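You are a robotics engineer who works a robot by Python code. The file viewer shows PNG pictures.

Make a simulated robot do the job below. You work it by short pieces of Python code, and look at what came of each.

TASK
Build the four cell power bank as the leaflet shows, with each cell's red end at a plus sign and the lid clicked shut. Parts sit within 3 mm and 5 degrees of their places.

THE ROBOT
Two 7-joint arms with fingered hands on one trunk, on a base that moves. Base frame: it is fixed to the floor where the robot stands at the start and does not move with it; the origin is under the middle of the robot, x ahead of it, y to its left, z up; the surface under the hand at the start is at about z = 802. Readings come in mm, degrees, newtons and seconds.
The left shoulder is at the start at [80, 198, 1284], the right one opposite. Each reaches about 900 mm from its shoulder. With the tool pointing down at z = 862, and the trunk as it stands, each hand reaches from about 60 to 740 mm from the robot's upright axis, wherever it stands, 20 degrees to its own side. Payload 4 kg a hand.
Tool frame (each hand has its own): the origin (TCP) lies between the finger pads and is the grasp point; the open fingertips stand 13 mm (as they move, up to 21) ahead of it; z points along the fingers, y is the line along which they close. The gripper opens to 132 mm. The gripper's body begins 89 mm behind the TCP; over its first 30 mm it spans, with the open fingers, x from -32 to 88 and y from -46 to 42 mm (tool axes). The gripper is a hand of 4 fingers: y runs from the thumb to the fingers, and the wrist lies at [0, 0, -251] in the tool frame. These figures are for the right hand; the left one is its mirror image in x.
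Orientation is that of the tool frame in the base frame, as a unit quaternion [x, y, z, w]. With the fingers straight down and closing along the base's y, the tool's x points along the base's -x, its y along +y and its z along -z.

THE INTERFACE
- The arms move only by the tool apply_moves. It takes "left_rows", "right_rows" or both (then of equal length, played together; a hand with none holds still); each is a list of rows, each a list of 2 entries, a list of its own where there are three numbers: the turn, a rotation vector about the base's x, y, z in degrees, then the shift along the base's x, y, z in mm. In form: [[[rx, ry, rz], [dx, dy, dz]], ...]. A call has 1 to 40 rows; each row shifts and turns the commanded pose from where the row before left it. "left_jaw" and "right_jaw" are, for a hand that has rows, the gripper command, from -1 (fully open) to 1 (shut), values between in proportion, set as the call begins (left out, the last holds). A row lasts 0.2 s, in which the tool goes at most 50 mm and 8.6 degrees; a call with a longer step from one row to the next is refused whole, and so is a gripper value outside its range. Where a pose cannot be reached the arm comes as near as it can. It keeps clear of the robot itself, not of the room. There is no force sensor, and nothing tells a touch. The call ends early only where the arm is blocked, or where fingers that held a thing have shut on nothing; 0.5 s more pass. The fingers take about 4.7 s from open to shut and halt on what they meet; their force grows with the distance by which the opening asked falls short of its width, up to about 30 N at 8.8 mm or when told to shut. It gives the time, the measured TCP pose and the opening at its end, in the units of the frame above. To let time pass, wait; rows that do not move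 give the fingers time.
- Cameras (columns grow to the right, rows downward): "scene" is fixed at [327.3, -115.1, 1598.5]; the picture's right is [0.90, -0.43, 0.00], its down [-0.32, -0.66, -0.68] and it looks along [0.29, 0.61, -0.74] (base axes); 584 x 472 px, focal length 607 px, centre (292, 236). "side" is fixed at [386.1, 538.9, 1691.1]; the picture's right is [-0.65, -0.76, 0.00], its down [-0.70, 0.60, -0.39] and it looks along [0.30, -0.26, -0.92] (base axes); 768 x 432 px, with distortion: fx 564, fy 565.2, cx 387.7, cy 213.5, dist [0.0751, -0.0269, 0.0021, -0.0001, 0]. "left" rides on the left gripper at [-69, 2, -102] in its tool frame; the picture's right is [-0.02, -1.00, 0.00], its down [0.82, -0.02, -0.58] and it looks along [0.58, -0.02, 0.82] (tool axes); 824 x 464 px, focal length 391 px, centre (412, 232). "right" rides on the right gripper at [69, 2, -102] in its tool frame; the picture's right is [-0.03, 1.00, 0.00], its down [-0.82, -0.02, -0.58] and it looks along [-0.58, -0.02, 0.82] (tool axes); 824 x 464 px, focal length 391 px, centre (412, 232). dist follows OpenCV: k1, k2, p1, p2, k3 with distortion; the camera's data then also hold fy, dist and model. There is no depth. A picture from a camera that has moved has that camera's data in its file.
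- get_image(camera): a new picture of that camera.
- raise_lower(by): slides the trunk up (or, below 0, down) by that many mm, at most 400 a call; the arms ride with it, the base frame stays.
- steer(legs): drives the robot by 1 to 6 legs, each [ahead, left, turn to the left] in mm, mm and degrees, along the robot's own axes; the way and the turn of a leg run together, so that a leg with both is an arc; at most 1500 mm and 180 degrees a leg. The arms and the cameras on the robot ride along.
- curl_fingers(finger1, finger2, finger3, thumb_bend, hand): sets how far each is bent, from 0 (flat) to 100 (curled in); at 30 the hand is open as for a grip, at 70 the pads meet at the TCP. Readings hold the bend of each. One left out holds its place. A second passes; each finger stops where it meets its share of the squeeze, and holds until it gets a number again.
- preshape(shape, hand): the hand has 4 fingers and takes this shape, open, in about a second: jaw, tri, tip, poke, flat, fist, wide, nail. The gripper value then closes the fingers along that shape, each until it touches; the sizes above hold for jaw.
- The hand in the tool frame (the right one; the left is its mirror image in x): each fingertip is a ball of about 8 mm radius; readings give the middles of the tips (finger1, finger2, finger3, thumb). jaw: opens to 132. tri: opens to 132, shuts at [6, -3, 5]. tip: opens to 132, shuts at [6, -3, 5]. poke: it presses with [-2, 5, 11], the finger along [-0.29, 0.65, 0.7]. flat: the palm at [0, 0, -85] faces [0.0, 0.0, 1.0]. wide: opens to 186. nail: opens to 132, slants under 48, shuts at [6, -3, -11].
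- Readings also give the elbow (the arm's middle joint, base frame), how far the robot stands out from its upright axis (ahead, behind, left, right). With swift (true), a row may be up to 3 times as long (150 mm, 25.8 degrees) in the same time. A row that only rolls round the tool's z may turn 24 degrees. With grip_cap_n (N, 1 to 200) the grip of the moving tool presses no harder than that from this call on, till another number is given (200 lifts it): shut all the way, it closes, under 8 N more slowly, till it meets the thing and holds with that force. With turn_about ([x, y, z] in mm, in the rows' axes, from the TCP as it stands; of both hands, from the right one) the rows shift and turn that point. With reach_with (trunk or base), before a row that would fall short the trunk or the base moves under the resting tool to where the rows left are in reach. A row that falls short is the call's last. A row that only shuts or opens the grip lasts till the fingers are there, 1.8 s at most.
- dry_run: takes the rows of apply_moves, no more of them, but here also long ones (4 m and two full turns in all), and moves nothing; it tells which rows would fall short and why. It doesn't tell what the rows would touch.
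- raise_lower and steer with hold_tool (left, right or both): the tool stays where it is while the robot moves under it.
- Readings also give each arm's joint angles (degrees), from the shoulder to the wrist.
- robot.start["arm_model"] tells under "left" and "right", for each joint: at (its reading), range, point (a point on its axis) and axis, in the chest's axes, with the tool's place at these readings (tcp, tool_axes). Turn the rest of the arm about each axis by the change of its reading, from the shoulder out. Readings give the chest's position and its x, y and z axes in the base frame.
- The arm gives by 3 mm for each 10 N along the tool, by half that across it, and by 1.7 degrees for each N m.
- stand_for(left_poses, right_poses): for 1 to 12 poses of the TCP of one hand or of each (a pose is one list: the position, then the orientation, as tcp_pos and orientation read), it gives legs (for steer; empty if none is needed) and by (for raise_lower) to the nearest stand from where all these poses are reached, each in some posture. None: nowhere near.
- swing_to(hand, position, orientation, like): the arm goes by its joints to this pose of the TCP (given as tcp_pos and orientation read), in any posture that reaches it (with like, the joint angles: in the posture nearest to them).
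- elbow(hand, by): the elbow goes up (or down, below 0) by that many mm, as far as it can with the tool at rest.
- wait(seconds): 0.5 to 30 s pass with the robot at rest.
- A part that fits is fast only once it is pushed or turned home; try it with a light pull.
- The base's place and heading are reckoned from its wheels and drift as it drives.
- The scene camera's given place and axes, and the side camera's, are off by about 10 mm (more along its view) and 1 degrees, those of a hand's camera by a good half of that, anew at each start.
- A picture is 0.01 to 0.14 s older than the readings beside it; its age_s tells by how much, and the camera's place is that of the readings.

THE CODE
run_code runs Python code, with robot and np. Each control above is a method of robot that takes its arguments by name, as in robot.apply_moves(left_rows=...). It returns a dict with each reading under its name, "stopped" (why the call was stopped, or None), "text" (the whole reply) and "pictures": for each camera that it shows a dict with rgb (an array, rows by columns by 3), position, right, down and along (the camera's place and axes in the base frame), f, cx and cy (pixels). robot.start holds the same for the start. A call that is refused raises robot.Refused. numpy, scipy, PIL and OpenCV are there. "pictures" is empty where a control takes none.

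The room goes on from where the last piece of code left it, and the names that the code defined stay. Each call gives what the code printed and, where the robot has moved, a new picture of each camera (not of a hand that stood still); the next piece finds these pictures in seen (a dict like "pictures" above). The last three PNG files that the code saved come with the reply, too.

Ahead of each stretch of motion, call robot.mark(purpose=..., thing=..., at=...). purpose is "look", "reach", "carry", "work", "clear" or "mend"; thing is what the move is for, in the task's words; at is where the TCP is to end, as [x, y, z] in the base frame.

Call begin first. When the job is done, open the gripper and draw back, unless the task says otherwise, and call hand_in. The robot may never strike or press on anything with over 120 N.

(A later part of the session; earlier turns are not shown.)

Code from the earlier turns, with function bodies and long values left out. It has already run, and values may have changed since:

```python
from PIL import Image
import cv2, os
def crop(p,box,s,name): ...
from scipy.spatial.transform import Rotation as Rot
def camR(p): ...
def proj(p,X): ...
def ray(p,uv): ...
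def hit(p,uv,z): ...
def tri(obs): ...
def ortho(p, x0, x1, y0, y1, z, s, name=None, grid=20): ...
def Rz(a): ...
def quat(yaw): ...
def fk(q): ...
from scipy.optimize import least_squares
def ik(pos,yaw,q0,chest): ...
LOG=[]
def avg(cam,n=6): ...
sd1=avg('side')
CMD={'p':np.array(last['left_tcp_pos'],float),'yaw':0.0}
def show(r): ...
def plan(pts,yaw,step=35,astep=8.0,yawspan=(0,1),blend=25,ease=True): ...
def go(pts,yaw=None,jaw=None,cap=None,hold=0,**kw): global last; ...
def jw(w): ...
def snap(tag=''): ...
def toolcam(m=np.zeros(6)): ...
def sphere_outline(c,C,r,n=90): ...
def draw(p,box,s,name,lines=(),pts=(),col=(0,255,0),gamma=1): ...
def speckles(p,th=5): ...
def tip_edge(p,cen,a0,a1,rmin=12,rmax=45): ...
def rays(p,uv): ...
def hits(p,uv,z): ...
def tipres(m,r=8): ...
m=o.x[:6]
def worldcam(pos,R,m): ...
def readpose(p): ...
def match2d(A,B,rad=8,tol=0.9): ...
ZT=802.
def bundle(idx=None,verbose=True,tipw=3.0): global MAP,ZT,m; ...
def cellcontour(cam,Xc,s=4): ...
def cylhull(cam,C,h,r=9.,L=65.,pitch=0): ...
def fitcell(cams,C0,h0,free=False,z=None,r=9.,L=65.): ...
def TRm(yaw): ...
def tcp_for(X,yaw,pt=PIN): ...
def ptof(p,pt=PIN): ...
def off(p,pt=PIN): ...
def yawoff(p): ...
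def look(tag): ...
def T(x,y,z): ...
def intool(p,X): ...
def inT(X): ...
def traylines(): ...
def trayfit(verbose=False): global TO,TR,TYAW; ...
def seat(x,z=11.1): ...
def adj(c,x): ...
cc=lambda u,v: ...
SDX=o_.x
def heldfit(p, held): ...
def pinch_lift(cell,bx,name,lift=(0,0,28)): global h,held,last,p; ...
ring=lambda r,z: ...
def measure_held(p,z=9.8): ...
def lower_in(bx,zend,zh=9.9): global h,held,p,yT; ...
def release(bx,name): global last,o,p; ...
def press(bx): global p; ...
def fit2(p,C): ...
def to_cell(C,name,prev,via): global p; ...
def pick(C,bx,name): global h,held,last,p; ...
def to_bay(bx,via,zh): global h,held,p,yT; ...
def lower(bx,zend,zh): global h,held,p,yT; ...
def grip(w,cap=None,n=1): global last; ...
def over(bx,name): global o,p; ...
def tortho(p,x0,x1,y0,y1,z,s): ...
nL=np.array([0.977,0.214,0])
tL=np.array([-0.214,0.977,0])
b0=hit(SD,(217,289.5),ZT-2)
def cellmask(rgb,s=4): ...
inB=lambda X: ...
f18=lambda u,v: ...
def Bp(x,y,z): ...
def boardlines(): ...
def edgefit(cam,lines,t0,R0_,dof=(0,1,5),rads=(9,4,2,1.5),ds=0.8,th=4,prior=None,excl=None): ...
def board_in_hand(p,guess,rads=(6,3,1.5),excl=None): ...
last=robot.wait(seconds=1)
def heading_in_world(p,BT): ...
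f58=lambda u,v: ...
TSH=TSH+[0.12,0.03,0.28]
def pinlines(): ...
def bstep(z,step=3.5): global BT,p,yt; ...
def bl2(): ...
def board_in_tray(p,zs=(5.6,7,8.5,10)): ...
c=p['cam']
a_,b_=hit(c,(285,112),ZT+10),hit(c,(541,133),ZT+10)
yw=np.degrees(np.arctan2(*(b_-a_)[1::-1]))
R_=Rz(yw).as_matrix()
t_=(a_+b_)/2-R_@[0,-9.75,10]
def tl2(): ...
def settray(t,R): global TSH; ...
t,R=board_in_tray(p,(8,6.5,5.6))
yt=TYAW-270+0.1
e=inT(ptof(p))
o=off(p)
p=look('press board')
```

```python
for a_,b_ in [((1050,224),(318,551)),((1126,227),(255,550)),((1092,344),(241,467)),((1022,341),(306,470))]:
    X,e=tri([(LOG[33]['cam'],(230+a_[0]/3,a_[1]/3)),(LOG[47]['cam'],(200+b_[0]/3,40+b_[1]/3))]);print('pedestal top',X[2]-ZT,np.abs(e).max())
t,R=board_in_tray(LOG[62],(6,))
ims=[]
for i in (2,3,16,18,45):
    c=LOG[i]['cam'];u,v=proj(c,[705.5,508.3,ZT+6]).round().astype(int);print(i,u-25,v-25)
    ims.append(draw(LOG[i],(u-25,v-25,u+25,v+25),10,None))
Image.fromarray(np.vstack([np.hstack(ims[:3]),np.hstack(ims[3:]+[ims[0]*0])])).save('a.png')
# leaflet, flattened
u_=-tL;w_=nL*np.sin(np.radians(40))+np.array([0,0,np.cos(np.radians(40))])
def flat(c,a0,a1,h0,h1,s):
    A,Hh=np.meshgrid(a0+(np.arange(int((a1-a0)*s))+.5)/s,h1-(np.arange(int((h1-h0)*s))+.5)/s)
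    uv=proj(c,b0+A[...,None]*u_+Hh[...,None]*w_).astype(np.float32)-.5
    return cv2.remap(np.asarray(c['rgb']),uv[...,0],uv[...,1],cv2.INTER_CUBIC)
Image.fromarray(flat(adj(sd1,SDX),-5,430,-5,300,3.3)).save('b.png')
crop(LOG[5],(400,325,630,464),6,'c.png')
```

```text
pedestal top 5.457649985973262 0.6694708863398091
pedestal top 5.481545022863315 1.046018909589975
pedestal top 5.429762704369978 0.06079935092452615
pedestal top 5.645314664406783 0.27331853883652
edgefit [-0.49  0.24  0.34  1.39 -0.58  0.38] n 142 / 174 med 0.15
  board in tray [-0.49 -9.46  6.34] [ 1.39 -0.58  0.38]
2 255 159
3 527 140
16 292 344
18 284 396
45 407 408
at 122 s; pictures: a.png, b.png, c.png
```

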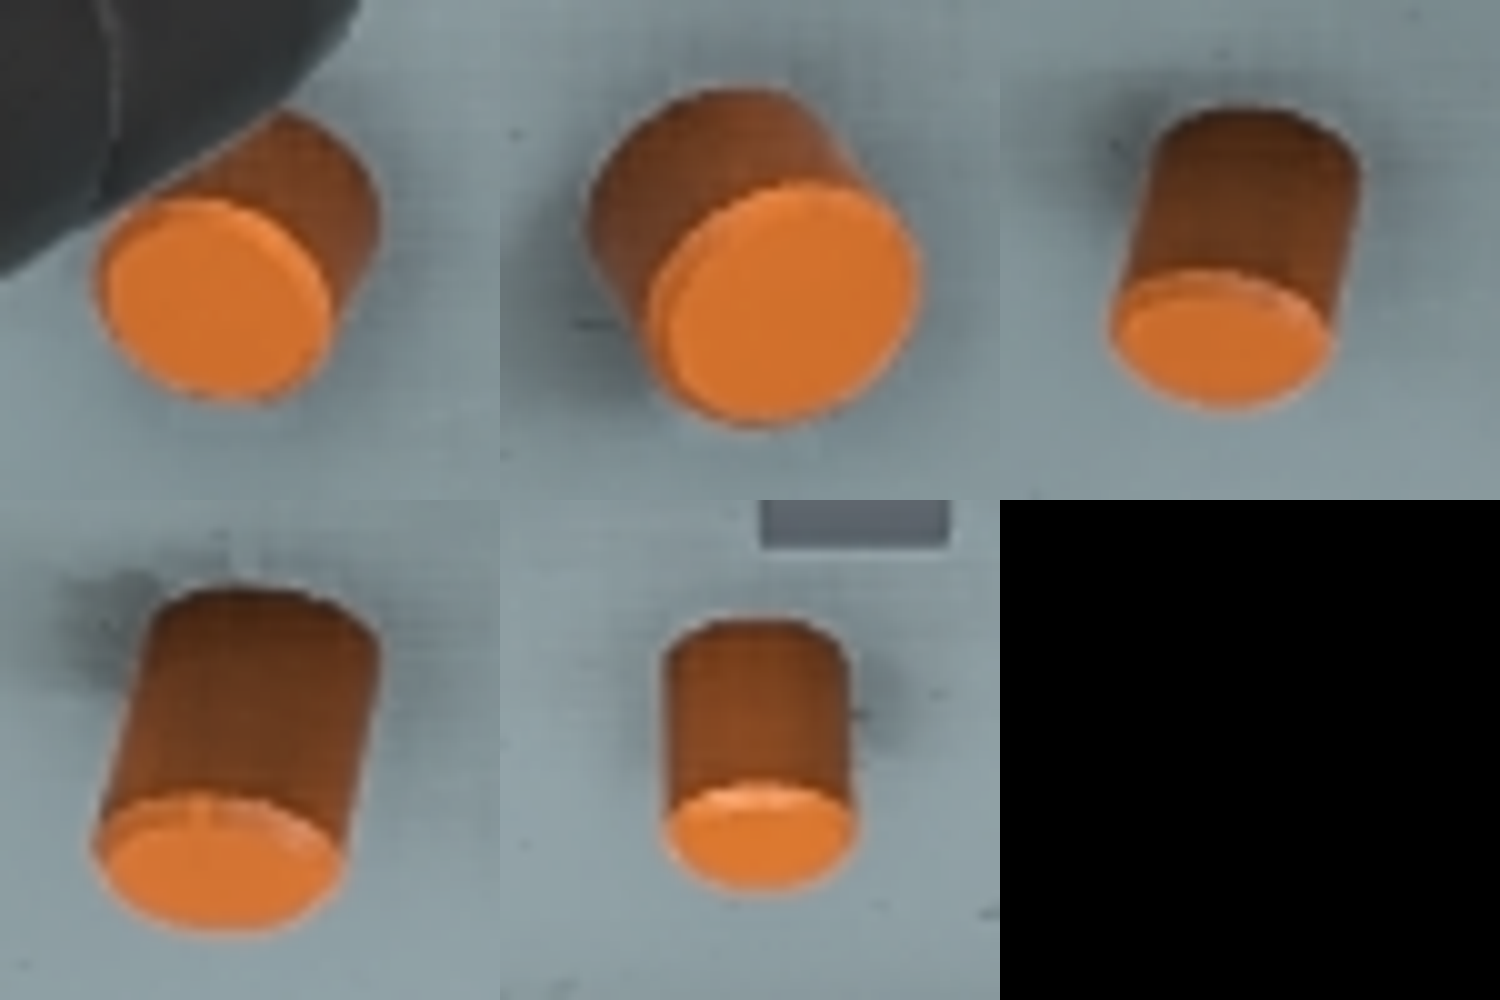

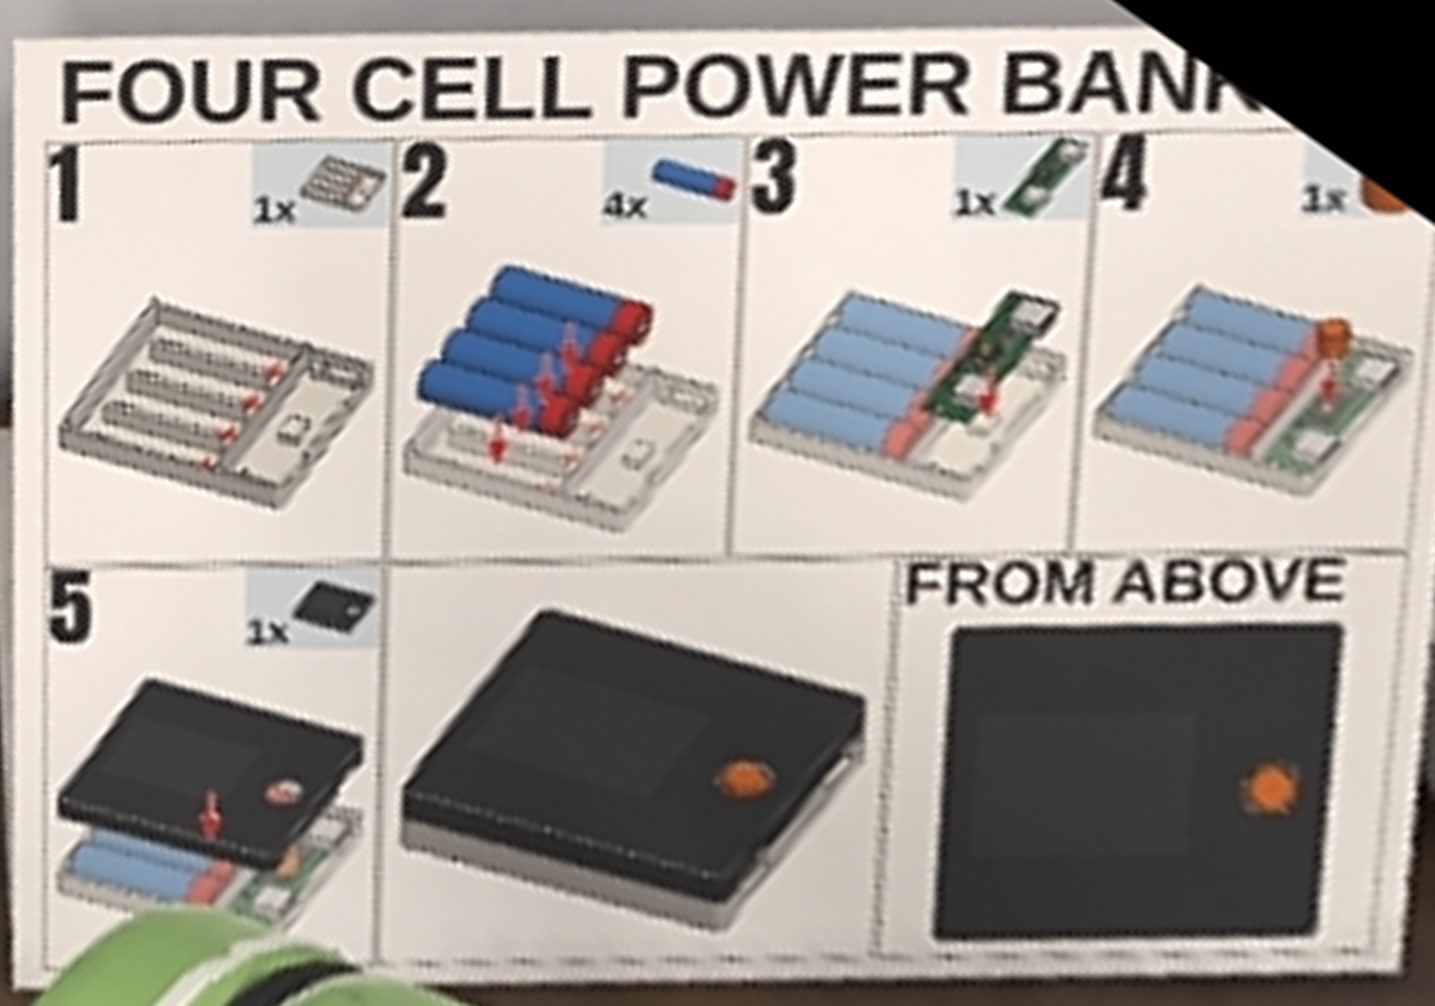

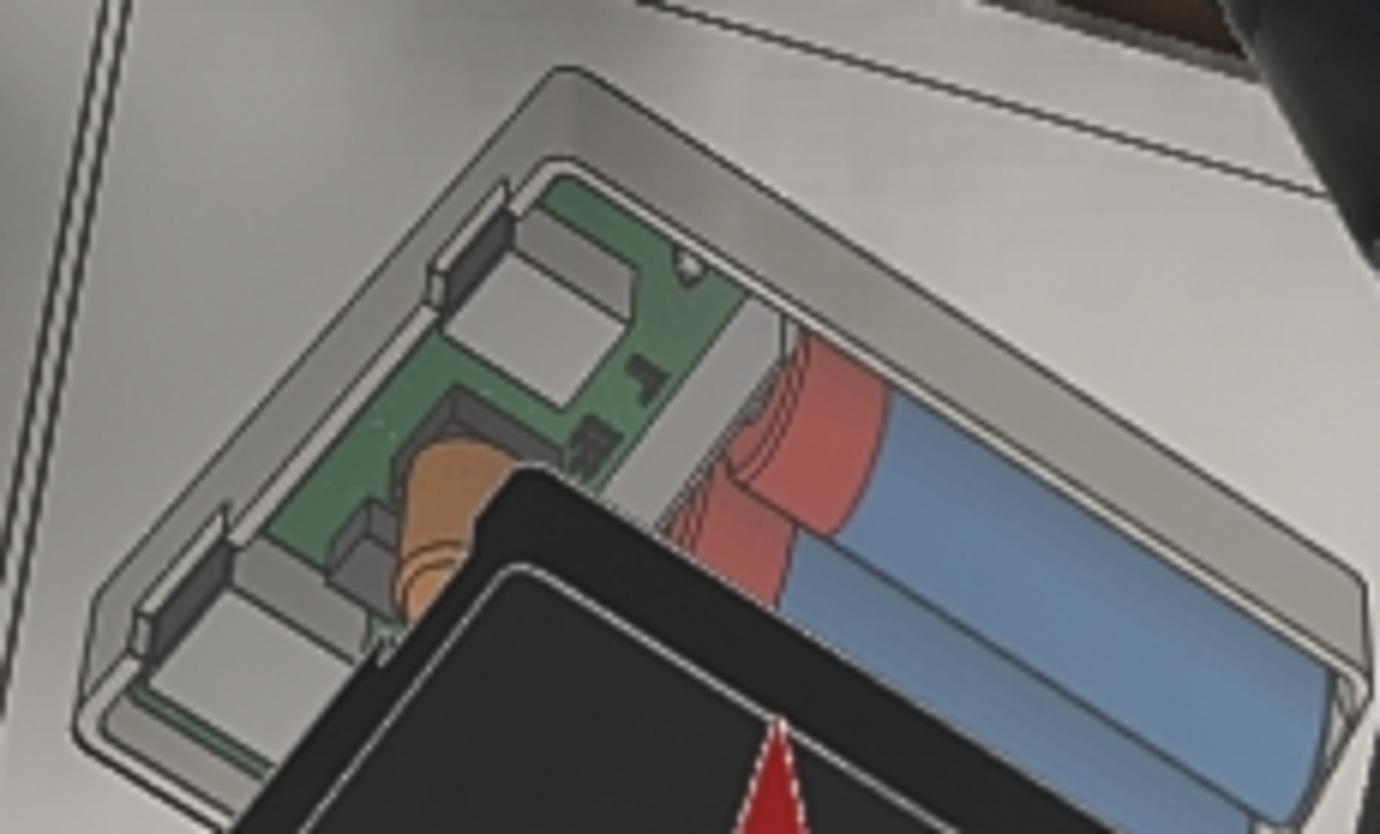

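```python
X,e=tri([(LOG[34]['cam'],(230+1063/3,10+568/3)),(LOG[47]['cam'],(200+126/3,40+214/3)),(LOG[50]['cam'],(200+157/3,40+194/3))]);print('near ledge',X[2]-ZT,np.abs(e).max())
X,e=tri([(LOG[25]['cam'],(230+1136/3,10+129/3)),(LOG[47]['cam'],(200+257/3,40+732/3))]);print('far ledge',X[2]-ZT,np.abs(e).max())
from scipy.spatial import ConvexHull
def omask(rgb,s=4):
    a=cv2.resize(np.asarray(rgb).astype(np.float32),None,fx=s,fy=s,interpolation=cv2.INTER_LINEAR);R,G,B=a[...,0],a[...,1],a[...,2]
    return (R>1.25*G)&(G>1.12*B)&(R-B>22)&(R<2.6*G)
def bhull(cam,C,r,H,tilt=(0,0),up=1):
    t=np.linspace(0,2*np.pi,90,endpoint=False);P=np.vstack([np.c_[rr*np.cos(t),rr*np.sin(t),np.full(90,z*up)] for rr,z in((r,0),(r,H-.8),(r-.8,H))])
    P=proj(cam,C+Rot.from_rotvec(np.radians([tilt[0],tilt[1],0])).apply(P));Hh=ConvexHull(P);return P[np.r_[Hh.vertices,Hh.vertices[0]]],Hh.equations
def ocont(cam,X,rad=45):
    cs,_=cv2.findContours(omask(cam['rgb']).astype(np.uint8),cv2.RETR_EXTERNAL,cv2.CHAIN_APPROX_NONE);uv=proj(cam,X)
    cs=[(k[:,0]+.5)/4 for k in cs];cs=[k for k in cs if np.linalg.norm(k.mean(0)-uv)<rad];return max(cs,key=len)[::2]
cams=[LOG[i]['cam'] for i in (3,16,18,45)];es=[ocont(c,[705.5,508.3,ZT+6]) for c in cams]
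def f(x):
    out=[]
    for c,e in zip(cams,es):
        _,eq=bhull(c,np.r_[x[:2],ZT],x[2],x[3]);out.append((e@eq[:,:2].T+eq[:,2]).max(1))
    return np.concatenate(out)
o_=least_squares(f,[705.5,508.3,6,12],loss='soft_l1',f_scale=.4);BTN=o_.x;print('button',BTN,np.median(np.abs(o_.fun)))
draw(LOG[56],(410,112,456,158),16,'a.png');draw(LOG[31],(686,150,732,196),16,'b.png');draw(LOG[59],(360,280,610,464),5,'c.png',gamma=.7);
```

```text
near ledge 6.170047888154841 1.0130297268338495
far ledge 6.1375607211108445 0.7507169733213459
button [706.06 508.83   6.25  12.5 ] 0.16128197114375098
at 122 s; pictures: a.png, b.png, c.png
```

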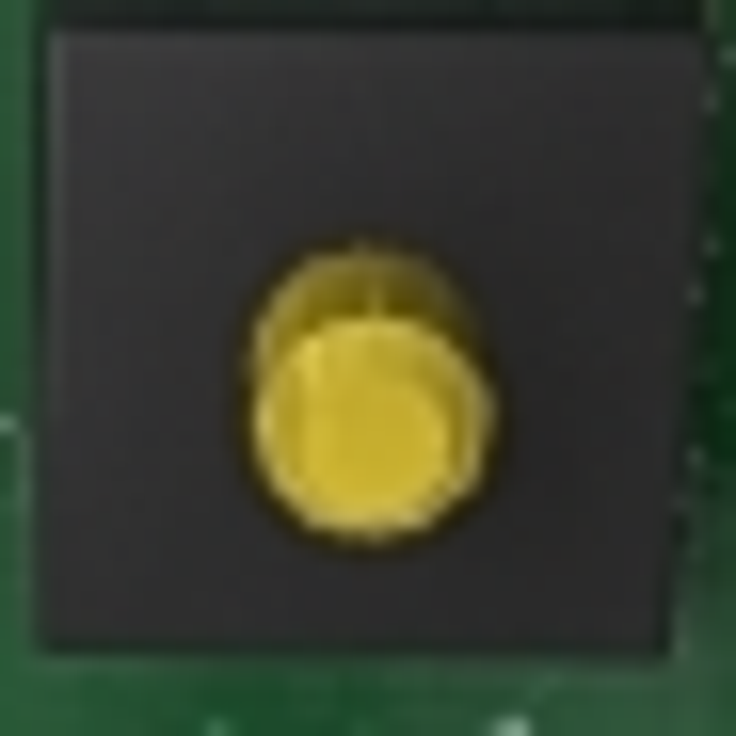

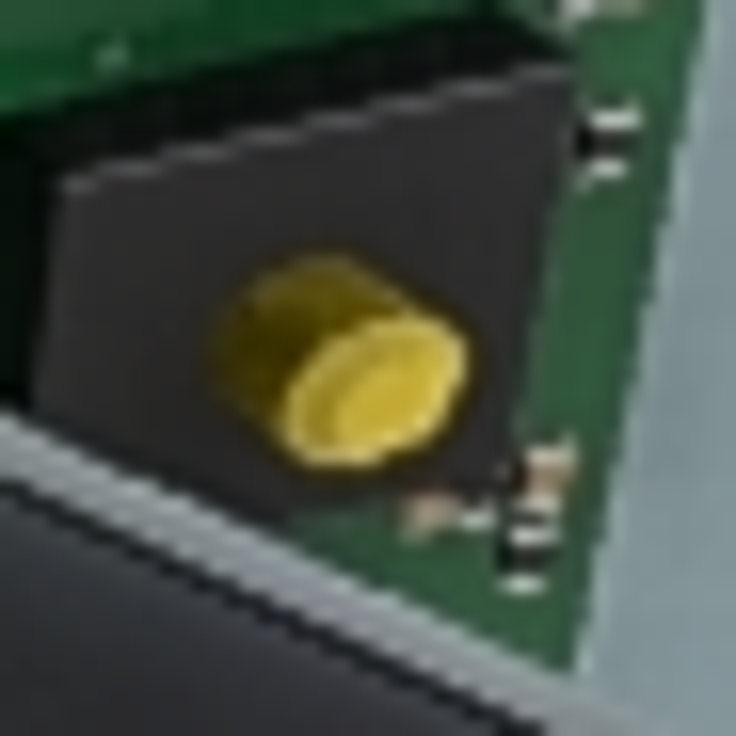

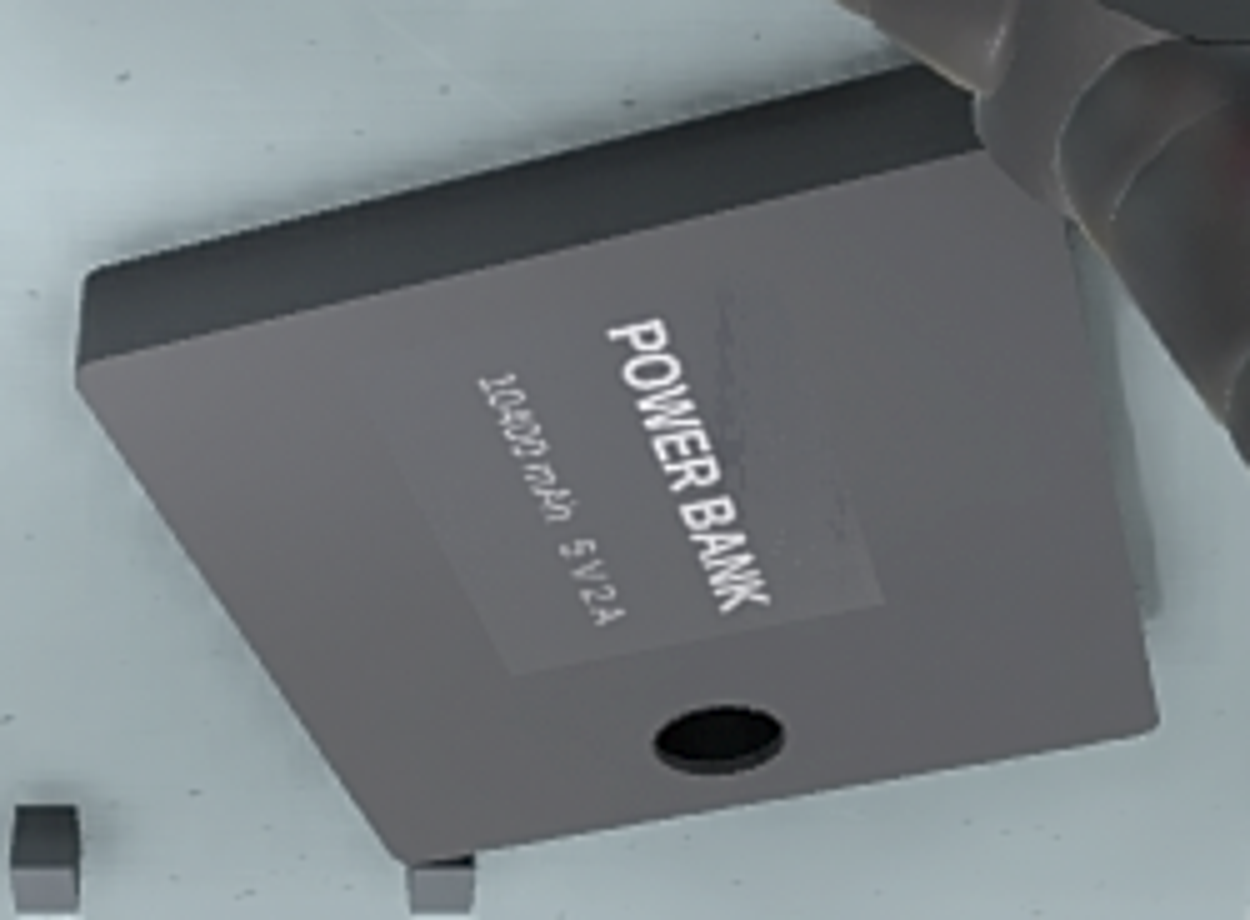

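```python
c=toolcam(m)
def knuckle(u1,u2):
    c2=dict(c);c2['position']=c['position']-[36,0,0];return tri([(c,u1),(c2,u2)])[0]
print('DIP w132',knuckle((132,151),(196,265)),'w77',knuckle((199,147),(232,269)),'w39',knuckle((262,143),(289,262)),'w34',knuckle((274,143),(298,262)))
K=knuckle((262,143),(289,262));
for uv in [(226,150),(295,146)]:
    d=ray(c,uv);print('rim',c['position']+d*(K[0]+1-c['position'][0])/d[0])
draw(LOG[3],(500,50,700,160),7,'a.png',gamma=.7);draw(LOG[2],(300,100,380,260),7,'b.png',gamma=.7)
ortho(LOG[2]['cam'],600,790,420,700,ZT+8,4,'c.png');
```

```text
DIP w132 [-26.66  69.45 -14.87] w77 [-27.47  56.24 -15.7 ] w39 [-27.63  41.91 -12.88] w34 [-27.6   39.27 -12.76]
rim [-26.63  49.87 -14.93]
rim [-26.63  34.76 -12.04]
at 122 s; pictures: a.png, b.png, c.png
```

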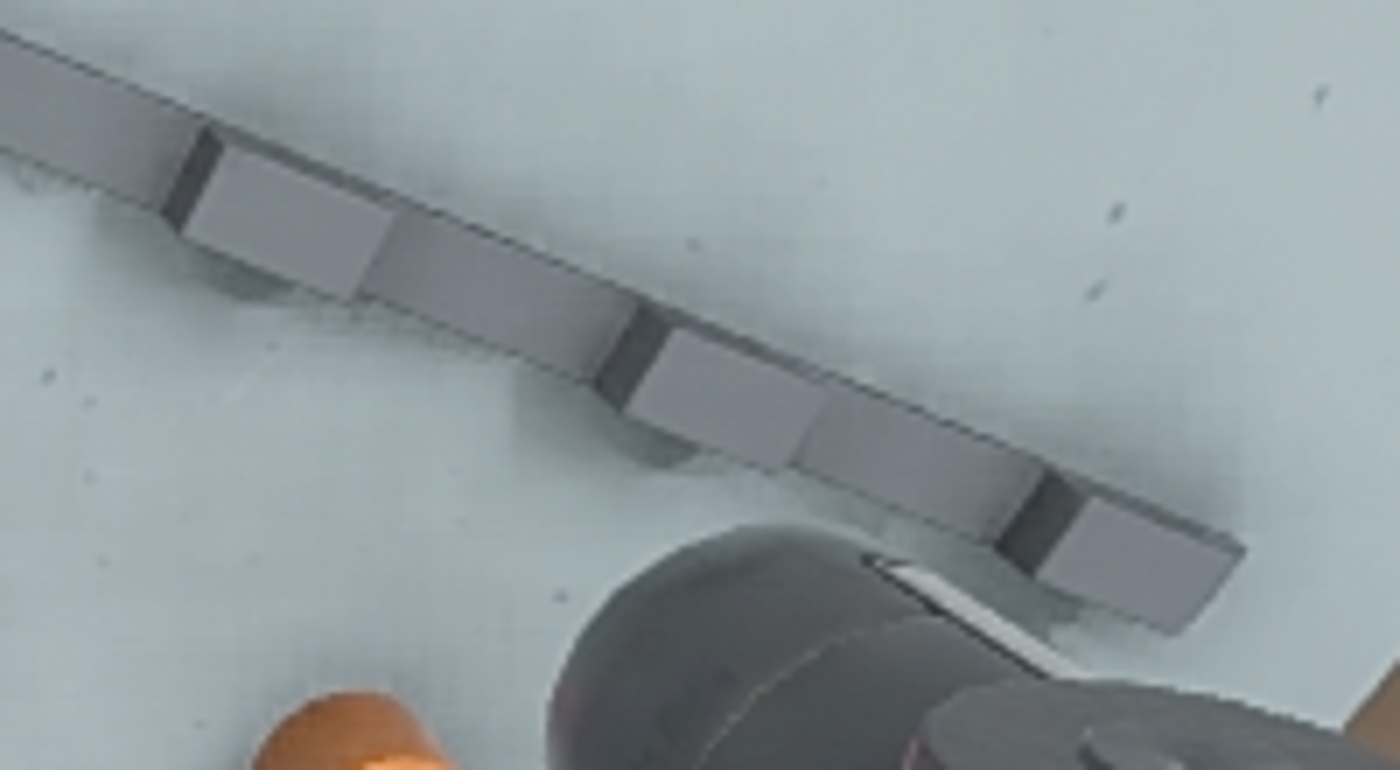

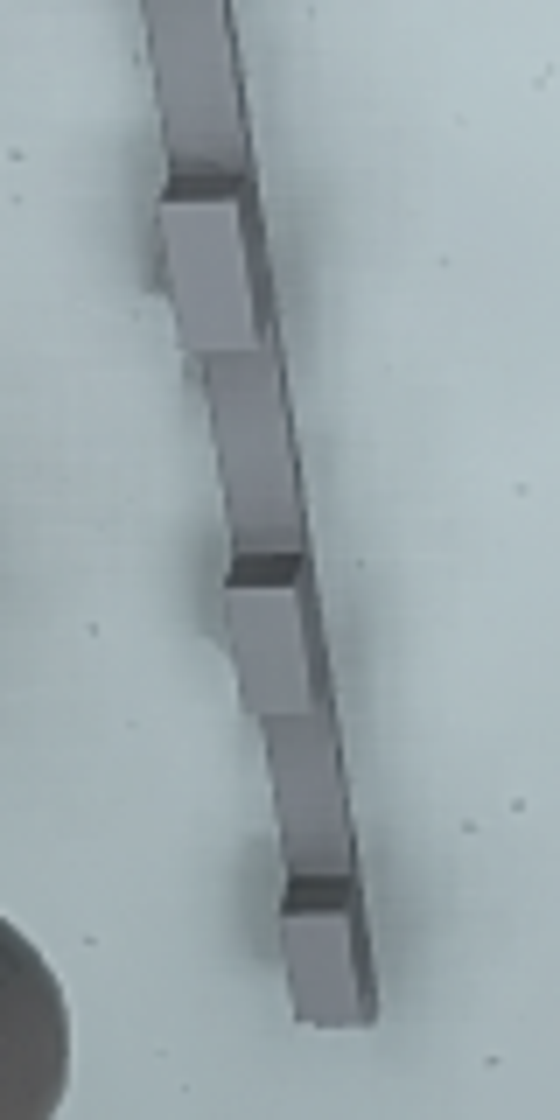

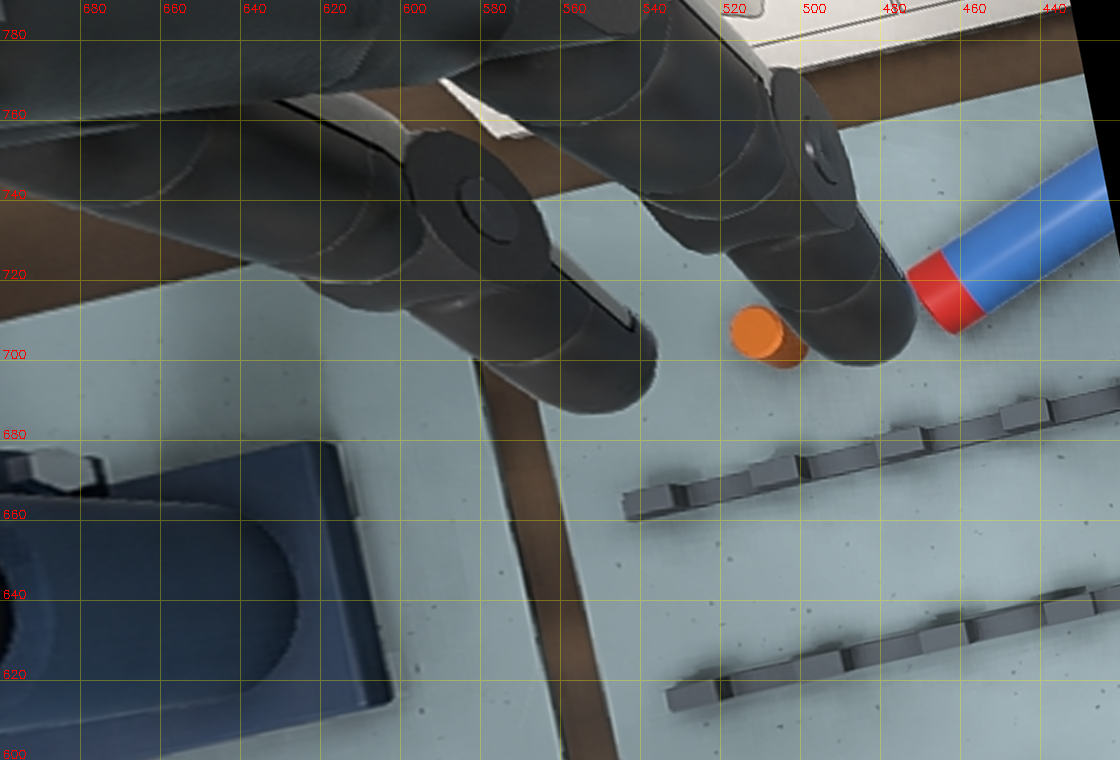

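```python
PIN2=np.array([18,0,5.])
robot.mark(purpose="clear",thing="circuit board",at=[float(v) for v in CMD['p']+[0,0,26]])
go(CMD['p']+[0,0,26],step=14)
p=look('board done');trayfit();pB=p
tB,RB=board_in_tray(p,(6.2,))
draw(p,(260,0,620,190),4,'a.png',[proj(p['cam'],l@RB.T+tB) for l in boardlines()],gamma=.8);
yk=-80.;gk=np.r_[BTN[:2],ZT+9.6]
robot.mark(purpose="reach",thing="button",at=[float(v) for v in tcp_for(gk,yk,PIN2)])
pts=[[625,432,868],tcp_for(gk+[0,0,20],yk,PIN2)-[0,0,-2]]
txt=robot.dry_run(left_rows=plan(pts,yk,blend=90,step=28))['text'];print(txt);assert 'every row' in txt
go(pts,yaw=yk,jaw=jw(23),blend=90,step=28)
p=look('pre button');print(ptof(p,PIN2),gk)
draw(p,(330,150,530,300),6,'b.png',[bhull(p['cam'],np.r_[BTN[:2],ZT],6.25,12.5)[0]]+[sphere_outline(toolcam(m),t,8) for t in p['tips']],gamma=.7);
```

```text
t 122.7 stop None tcp [531.5 383.7 850.2] cmd [530.64 383.06 851.16] yaw 97.38 (-262.52) tilt [-0.07 -0.25] w 40.7 tip
  tips [[-18.1, 28.3, 5.2], [17.7, 27.5, 4.7], [17.9, -28.3, 5.4], [-18.5, -27.9, 4.4]] bend [58.0, 58.0, 58.0, 57.0] q [32.6, -25.2, 56.0, 80.8, 58.5, -145.5, -147.1] chest [164.4, 2.1, 1300.9]
pic 64 board done
m [ 5.    5.53  2.94 -0.11  0.11  0.54] +- [0.11 0.11 0.33 0.02 0.02 0.05] ZT 801.7250840173372 0.35989600595363475 med px 0.04081753559066781 tip 0.6185455994499949
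d [-0.55  0.   -0.02 -0.02 -0.03  0.  ] off [-0.18  0.3  -1.7 ] rot [-0.33  0.02 -0.11] 7.9s
tray [531.7  423.49 801.73] 11.762328477605292
edgefit [-1.11  0.14  0.5   1.1  -1.93  0.75] n 149 / 174 med 0.19
  board in tray [-1.11 -9.56  6.7 ] [ 1.1  -1.93  0.75]
every row is in reach
left fingertips at the last pose, as now bent (base frame): [[740.0, 479.0, 831.0], [734.0, 514.0, 832.0], [679.0, 504.0, 832.0], [685.0, 468.0, 832.0]]
t 127.9 stop None tcp [709.8 490.8 836.9] cmd [709.19 491.11 838.33] yaw -80.18 (-80.00) tilt [-0.19  0.31] w 23.3 tip
  tips [[-18.6, 18.6, 4.7], [17.5, 18.7, 4.8], [18.1, -18.9, 4.9], [-18.9, -18.8, 5.9]] bend [63.0, 63.0, 63.0, 63.0] q [31.7, 26.2, 44.9, 18.4, 34.5, -108.6, 13.0] chest [164.9, 2.4, 1301.4]
pic 65 pre button
m [ 5.    5.52  2.93 -0.11  0.1   0.54] +- [0.11 0.1  0.33 0.02 0.02 0.05] ZT 801.7353647919701 0.359582723890748 med px 0.040734577821870836 tip 0.618026011429235
d [-0.48 -0.25 -0.77 -0.03 -0.    0.04] off [ 0.34 -0.12 -2.19] rot [ 0.25  0.22 -0.07] 7.2s
[706.44 508.72 831.32] [706.06 508.83 811.33]
at 128 s; pictures: scene, left, side, a.png, b.png
```

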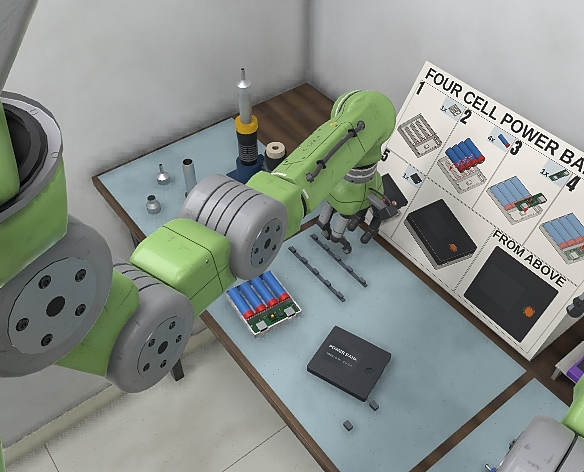

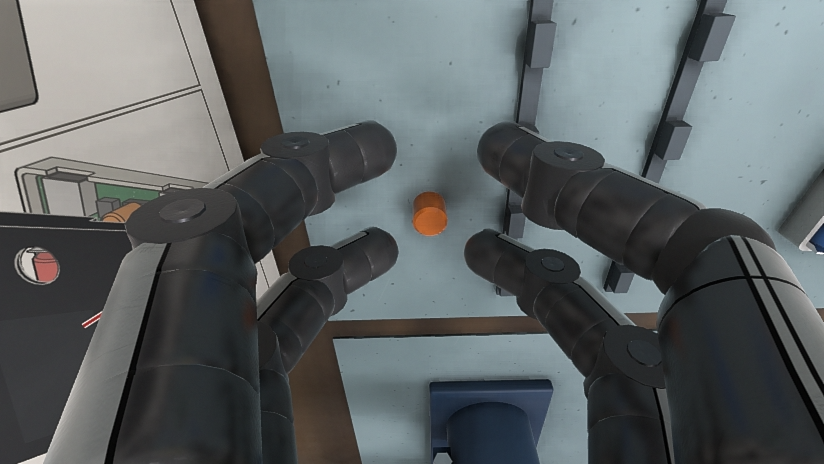

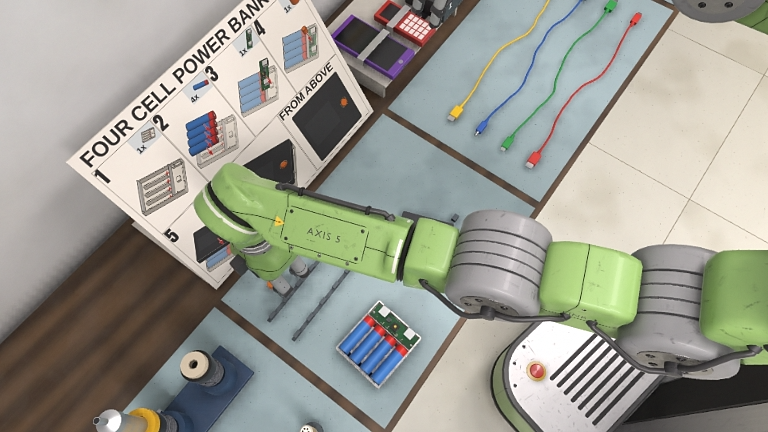

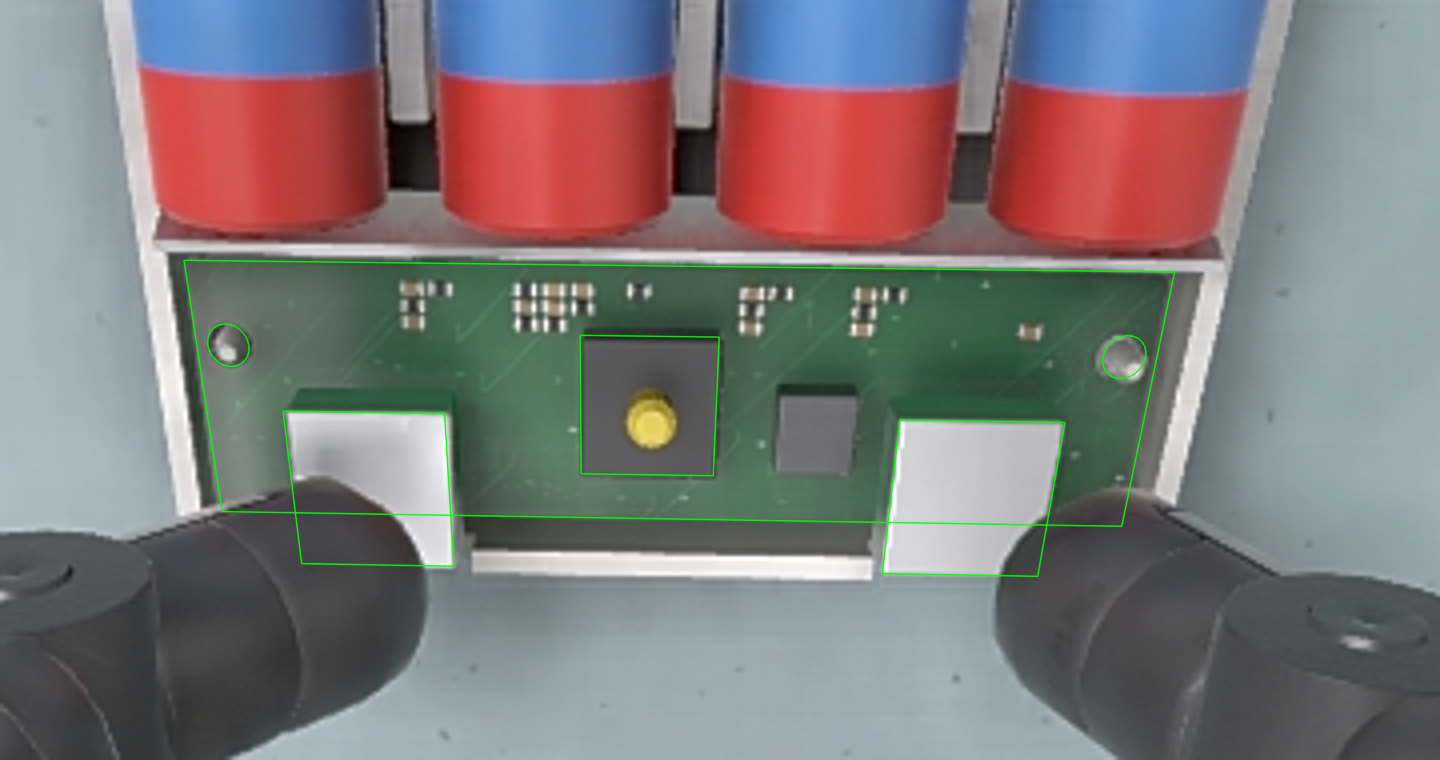

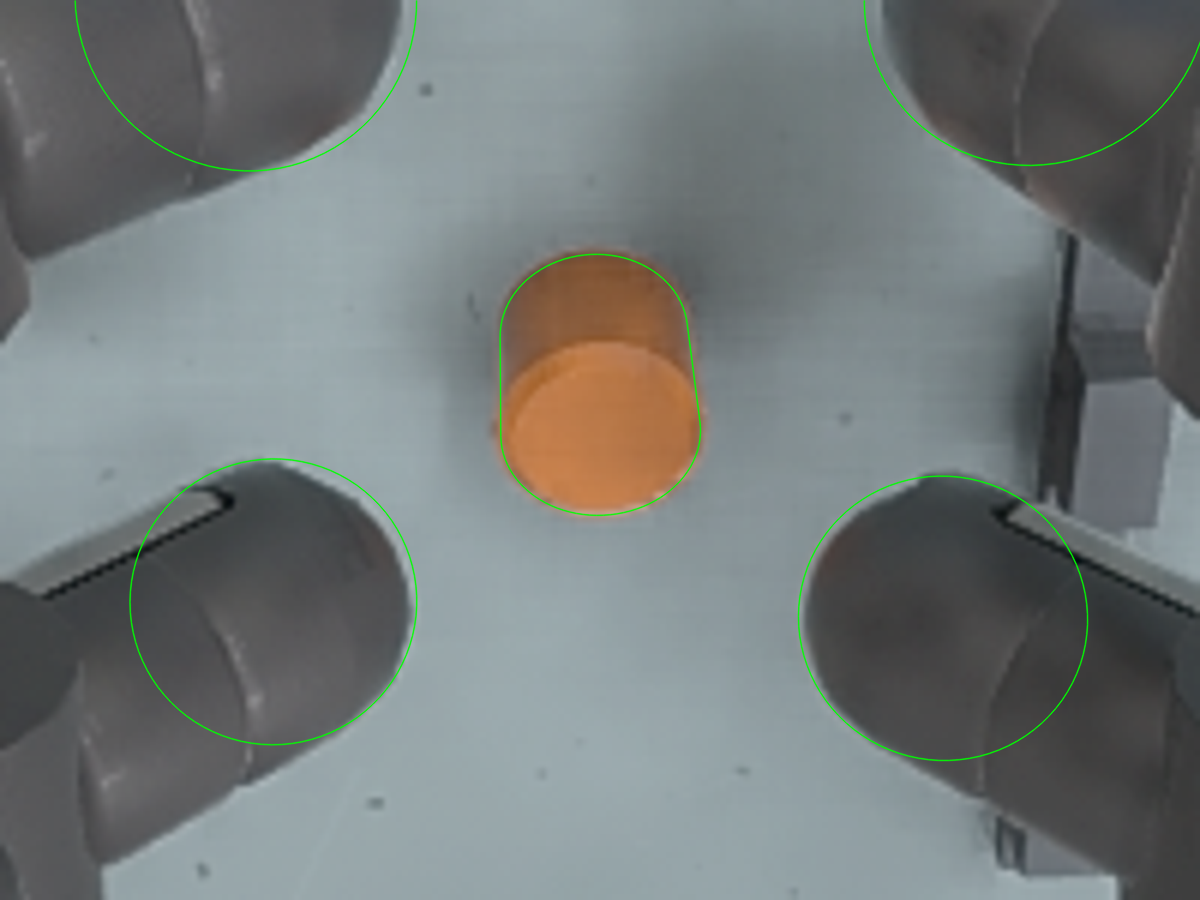

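```python
def fitbtn(p):
    e=ocont(p['cam'],np.r_[BTN[:2],ZT+6])
    def f(x):
        _,eq=bhull(p['cam'],np.r_[x[:2],ZT],x[2],12.5);return (e@eq[:,:2].T+eq[:,2]).max(1)
    o_=least_squares(f,[BTN[0],BTN[1],6.25],loss='cauchy',f_scale=.5);print('button',o_.x,np.median(np.abs(o_.fun)));assert np.linalg.norm(o_.x[:2]-BTN[:2])<3;return o_.x
x=fitbtn(p);gk=np.r_[x[:2],ZT+9.3]
go(tcp_for(gk,yk,PIN2)-off(p,PIN2),step=7)
p=look('at button');x=fitbtn(p);KT0=intool(p,np.r_[x[:2],ZT]);print('button foot in tool',KT0)
```

```text
button [706.03 508.69   6.36] 0.15658462585849975
t 129.3 stop None tcp [708.2 490.4 817.1] cmd [708.78 491.08 818.04] yaw -80.02 (-80.00) tilt [-0.19  0.31] w 23.3 tip
  tips [[-18.6, 18.6, 4.7], [17.5, 18.7, 4.8], [18.1, -18.9, 4.9], [-18.9, -18.8, 5.9]] bend [63.0, 63.0, 63.0, 63.0] q [31.8, 27.0, 41.5, 18.5, 32.9, -105.3, 11.4] chest [164.9, 2.4, 1301.4]
pic 66 at button
m [ 5.    5.53  2.93 -0.11  0.1   0.54] +- [0.11 0.1  0.33 0.02 0.02 0.05] ZT 801.731517667736 0.3591918029146001 med px 0.04087113051321586 tip 0.6180274096636293
d [ 0.09  0.11  0.19 -0.03  0.05  0.02] off [-0.79 -0.34 -1.61] rot [0.21 0.28 0.04] 4.2s
button [706.06 508.71   6.35] 0.20905583696750796
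button foot in tool [17.99  1.29 14.85]
at 129 s; pictures: scene, left, side
```

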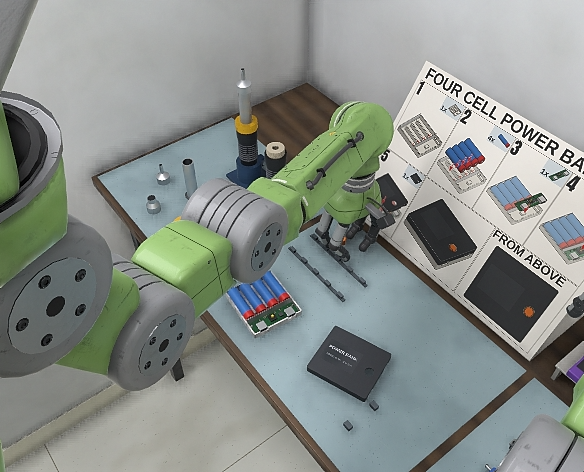

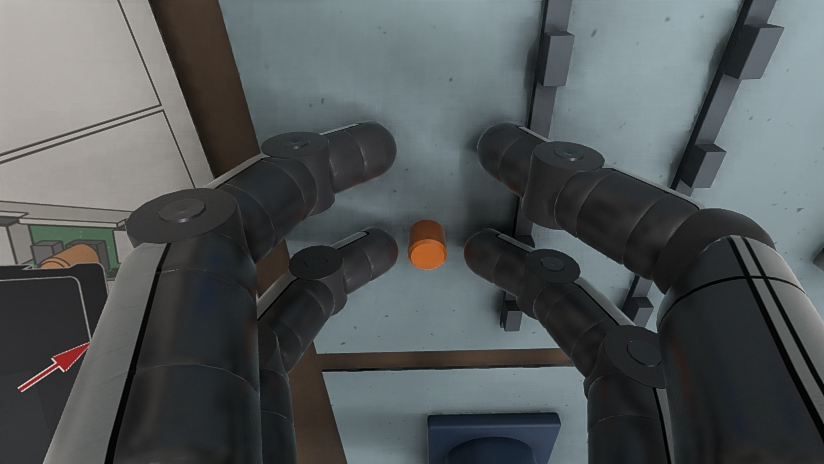

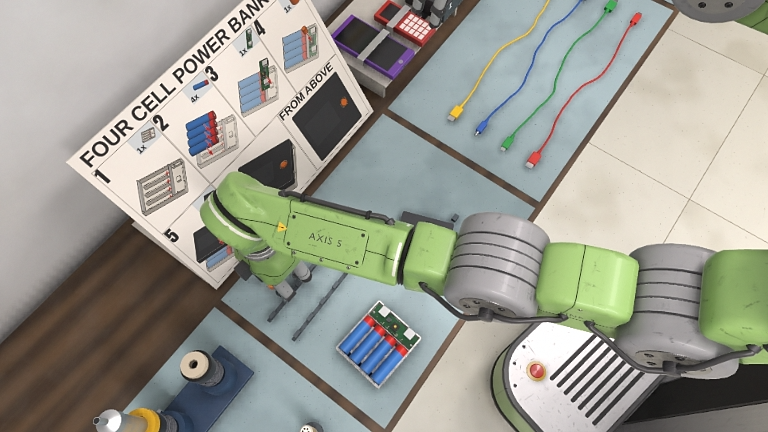

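```python
def heldbtn(p,g):
    c=toolcam(m);c['rgb']=p['rgb'];e=ocont(c,g-[0,0,6])
    def f(x):
        _,eq=bhull(c,x[:3],6.35,12.5,x[3:5],-1);return np.r_[(e@eq[:,:2].T+eq[:,2]).max(1),(x[2]-g[2])*3,x[3:5]*.15]
    o_=least_squares(f,np.r_[g,0,0],loss='cauchy',f_scale=.8);print('button in hand',o_.x,np.median(np.abs(o_.fun)))
    return o_.x
d=tcp_for(gk,yk,PIN2)-off(p,PIN2)-CMD['p']
go(CMD['p']+d*[.85,.85,1],step=3)
p=look('at button b');x=fitbtn(p);KT0=intool(p,np.r_[x[:2],ZT]);print('button foot in tool',KT0)
assert abs(KT0[1])<0.9 and abs(KT0[0]-18)<0.9
grip(7,cap=3.5,n=7)
p=look('grip button');kx=heldbtn(p,intool(p,np.r_[x[:2],ZT]))
draw(p,(370,195,490,295),10,'a.png',[bhull(p['cam'],np.r_[x[:2],ZT],6.45,12.5)[0]],gamma=.7);
```

```text
t 129.7 stop None tcp [710.8 490.4 816.9] cmd [709.79 491.28 817.49] yaw -80.02 (-80.00) tilt [-0.35  0.29] w 23.3 tip
  tips [[-18.6, 18.6, 4.7], [17.5, 18.7, 4.8], [18.7, -20.1, 4.9], [-19.6, -20.0, 5.2]] bend [64.0, 64.0, 63.0, 63.0] q [31.7, 27.7, 40.7, 18.3, 32.7, -105.0, 11.3] chest [164.6, 2.3, 1301.5]
pic 67 at button b
m [ 5.01  5.52  2.94 -0.11  0.1   0.55] +- [0.11 0.1  0.33 0.01 0.02 0.05] ZT 801.7251068035177 0.35878859828516113 med px 0.04079226255702946 tip 0.6169677380603017
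d [-0.31  0.97 -0.17 -0.03 -0.03 -0.03] off [-0.46 -0.31 -1.45] rot [0.22 0.34 0.02] 9.4s
button [706.04 508.68   6.34] 0.22572565603263683
button foot in tool [17.96 -0.1  14.49]
t 131.8 stop None tcp [710.9 489.9 816.5] cmd [709.79 491.28 817.49] yaw -80.02 (-80.00) tilt [-0.35  0.29] w 9.5 tip
  tips [[-17.6, 9.0, 3.0], [18.4, 12.5, 4.9], [18.4, -13.2, 4.9], [-18.9, -7.9, 2.9]] bend [70.0, 68.0, 67.0, 68.0] q [31.6, 27.7, 40.7, 18.3, 32.7, -104.9, 11.3] chest [164.5, 2.2, 1301.4]
pic 68 grip button
m [ 5.02  5.51  2.95 -0.11  0.1   0.56] +- [0.11 0.1  0.33 0.01 0.02 0.05] ZT 801.7182280222826 0.35839933243897926 med px 0.04094884753416608 tip 0.6161478710179096
d [-0.25  0.91 -0.08 -0.02 -0.02 -0.02] off [-0.31 -0.87 -1.76] rot [0.25 0.35 0.04] 8.0s
button in hand [18.56 -0.73 14.25  1.12 -1.04] 0.3714497672793158
at 132 s; pictures: scene, left, side, a.png
```

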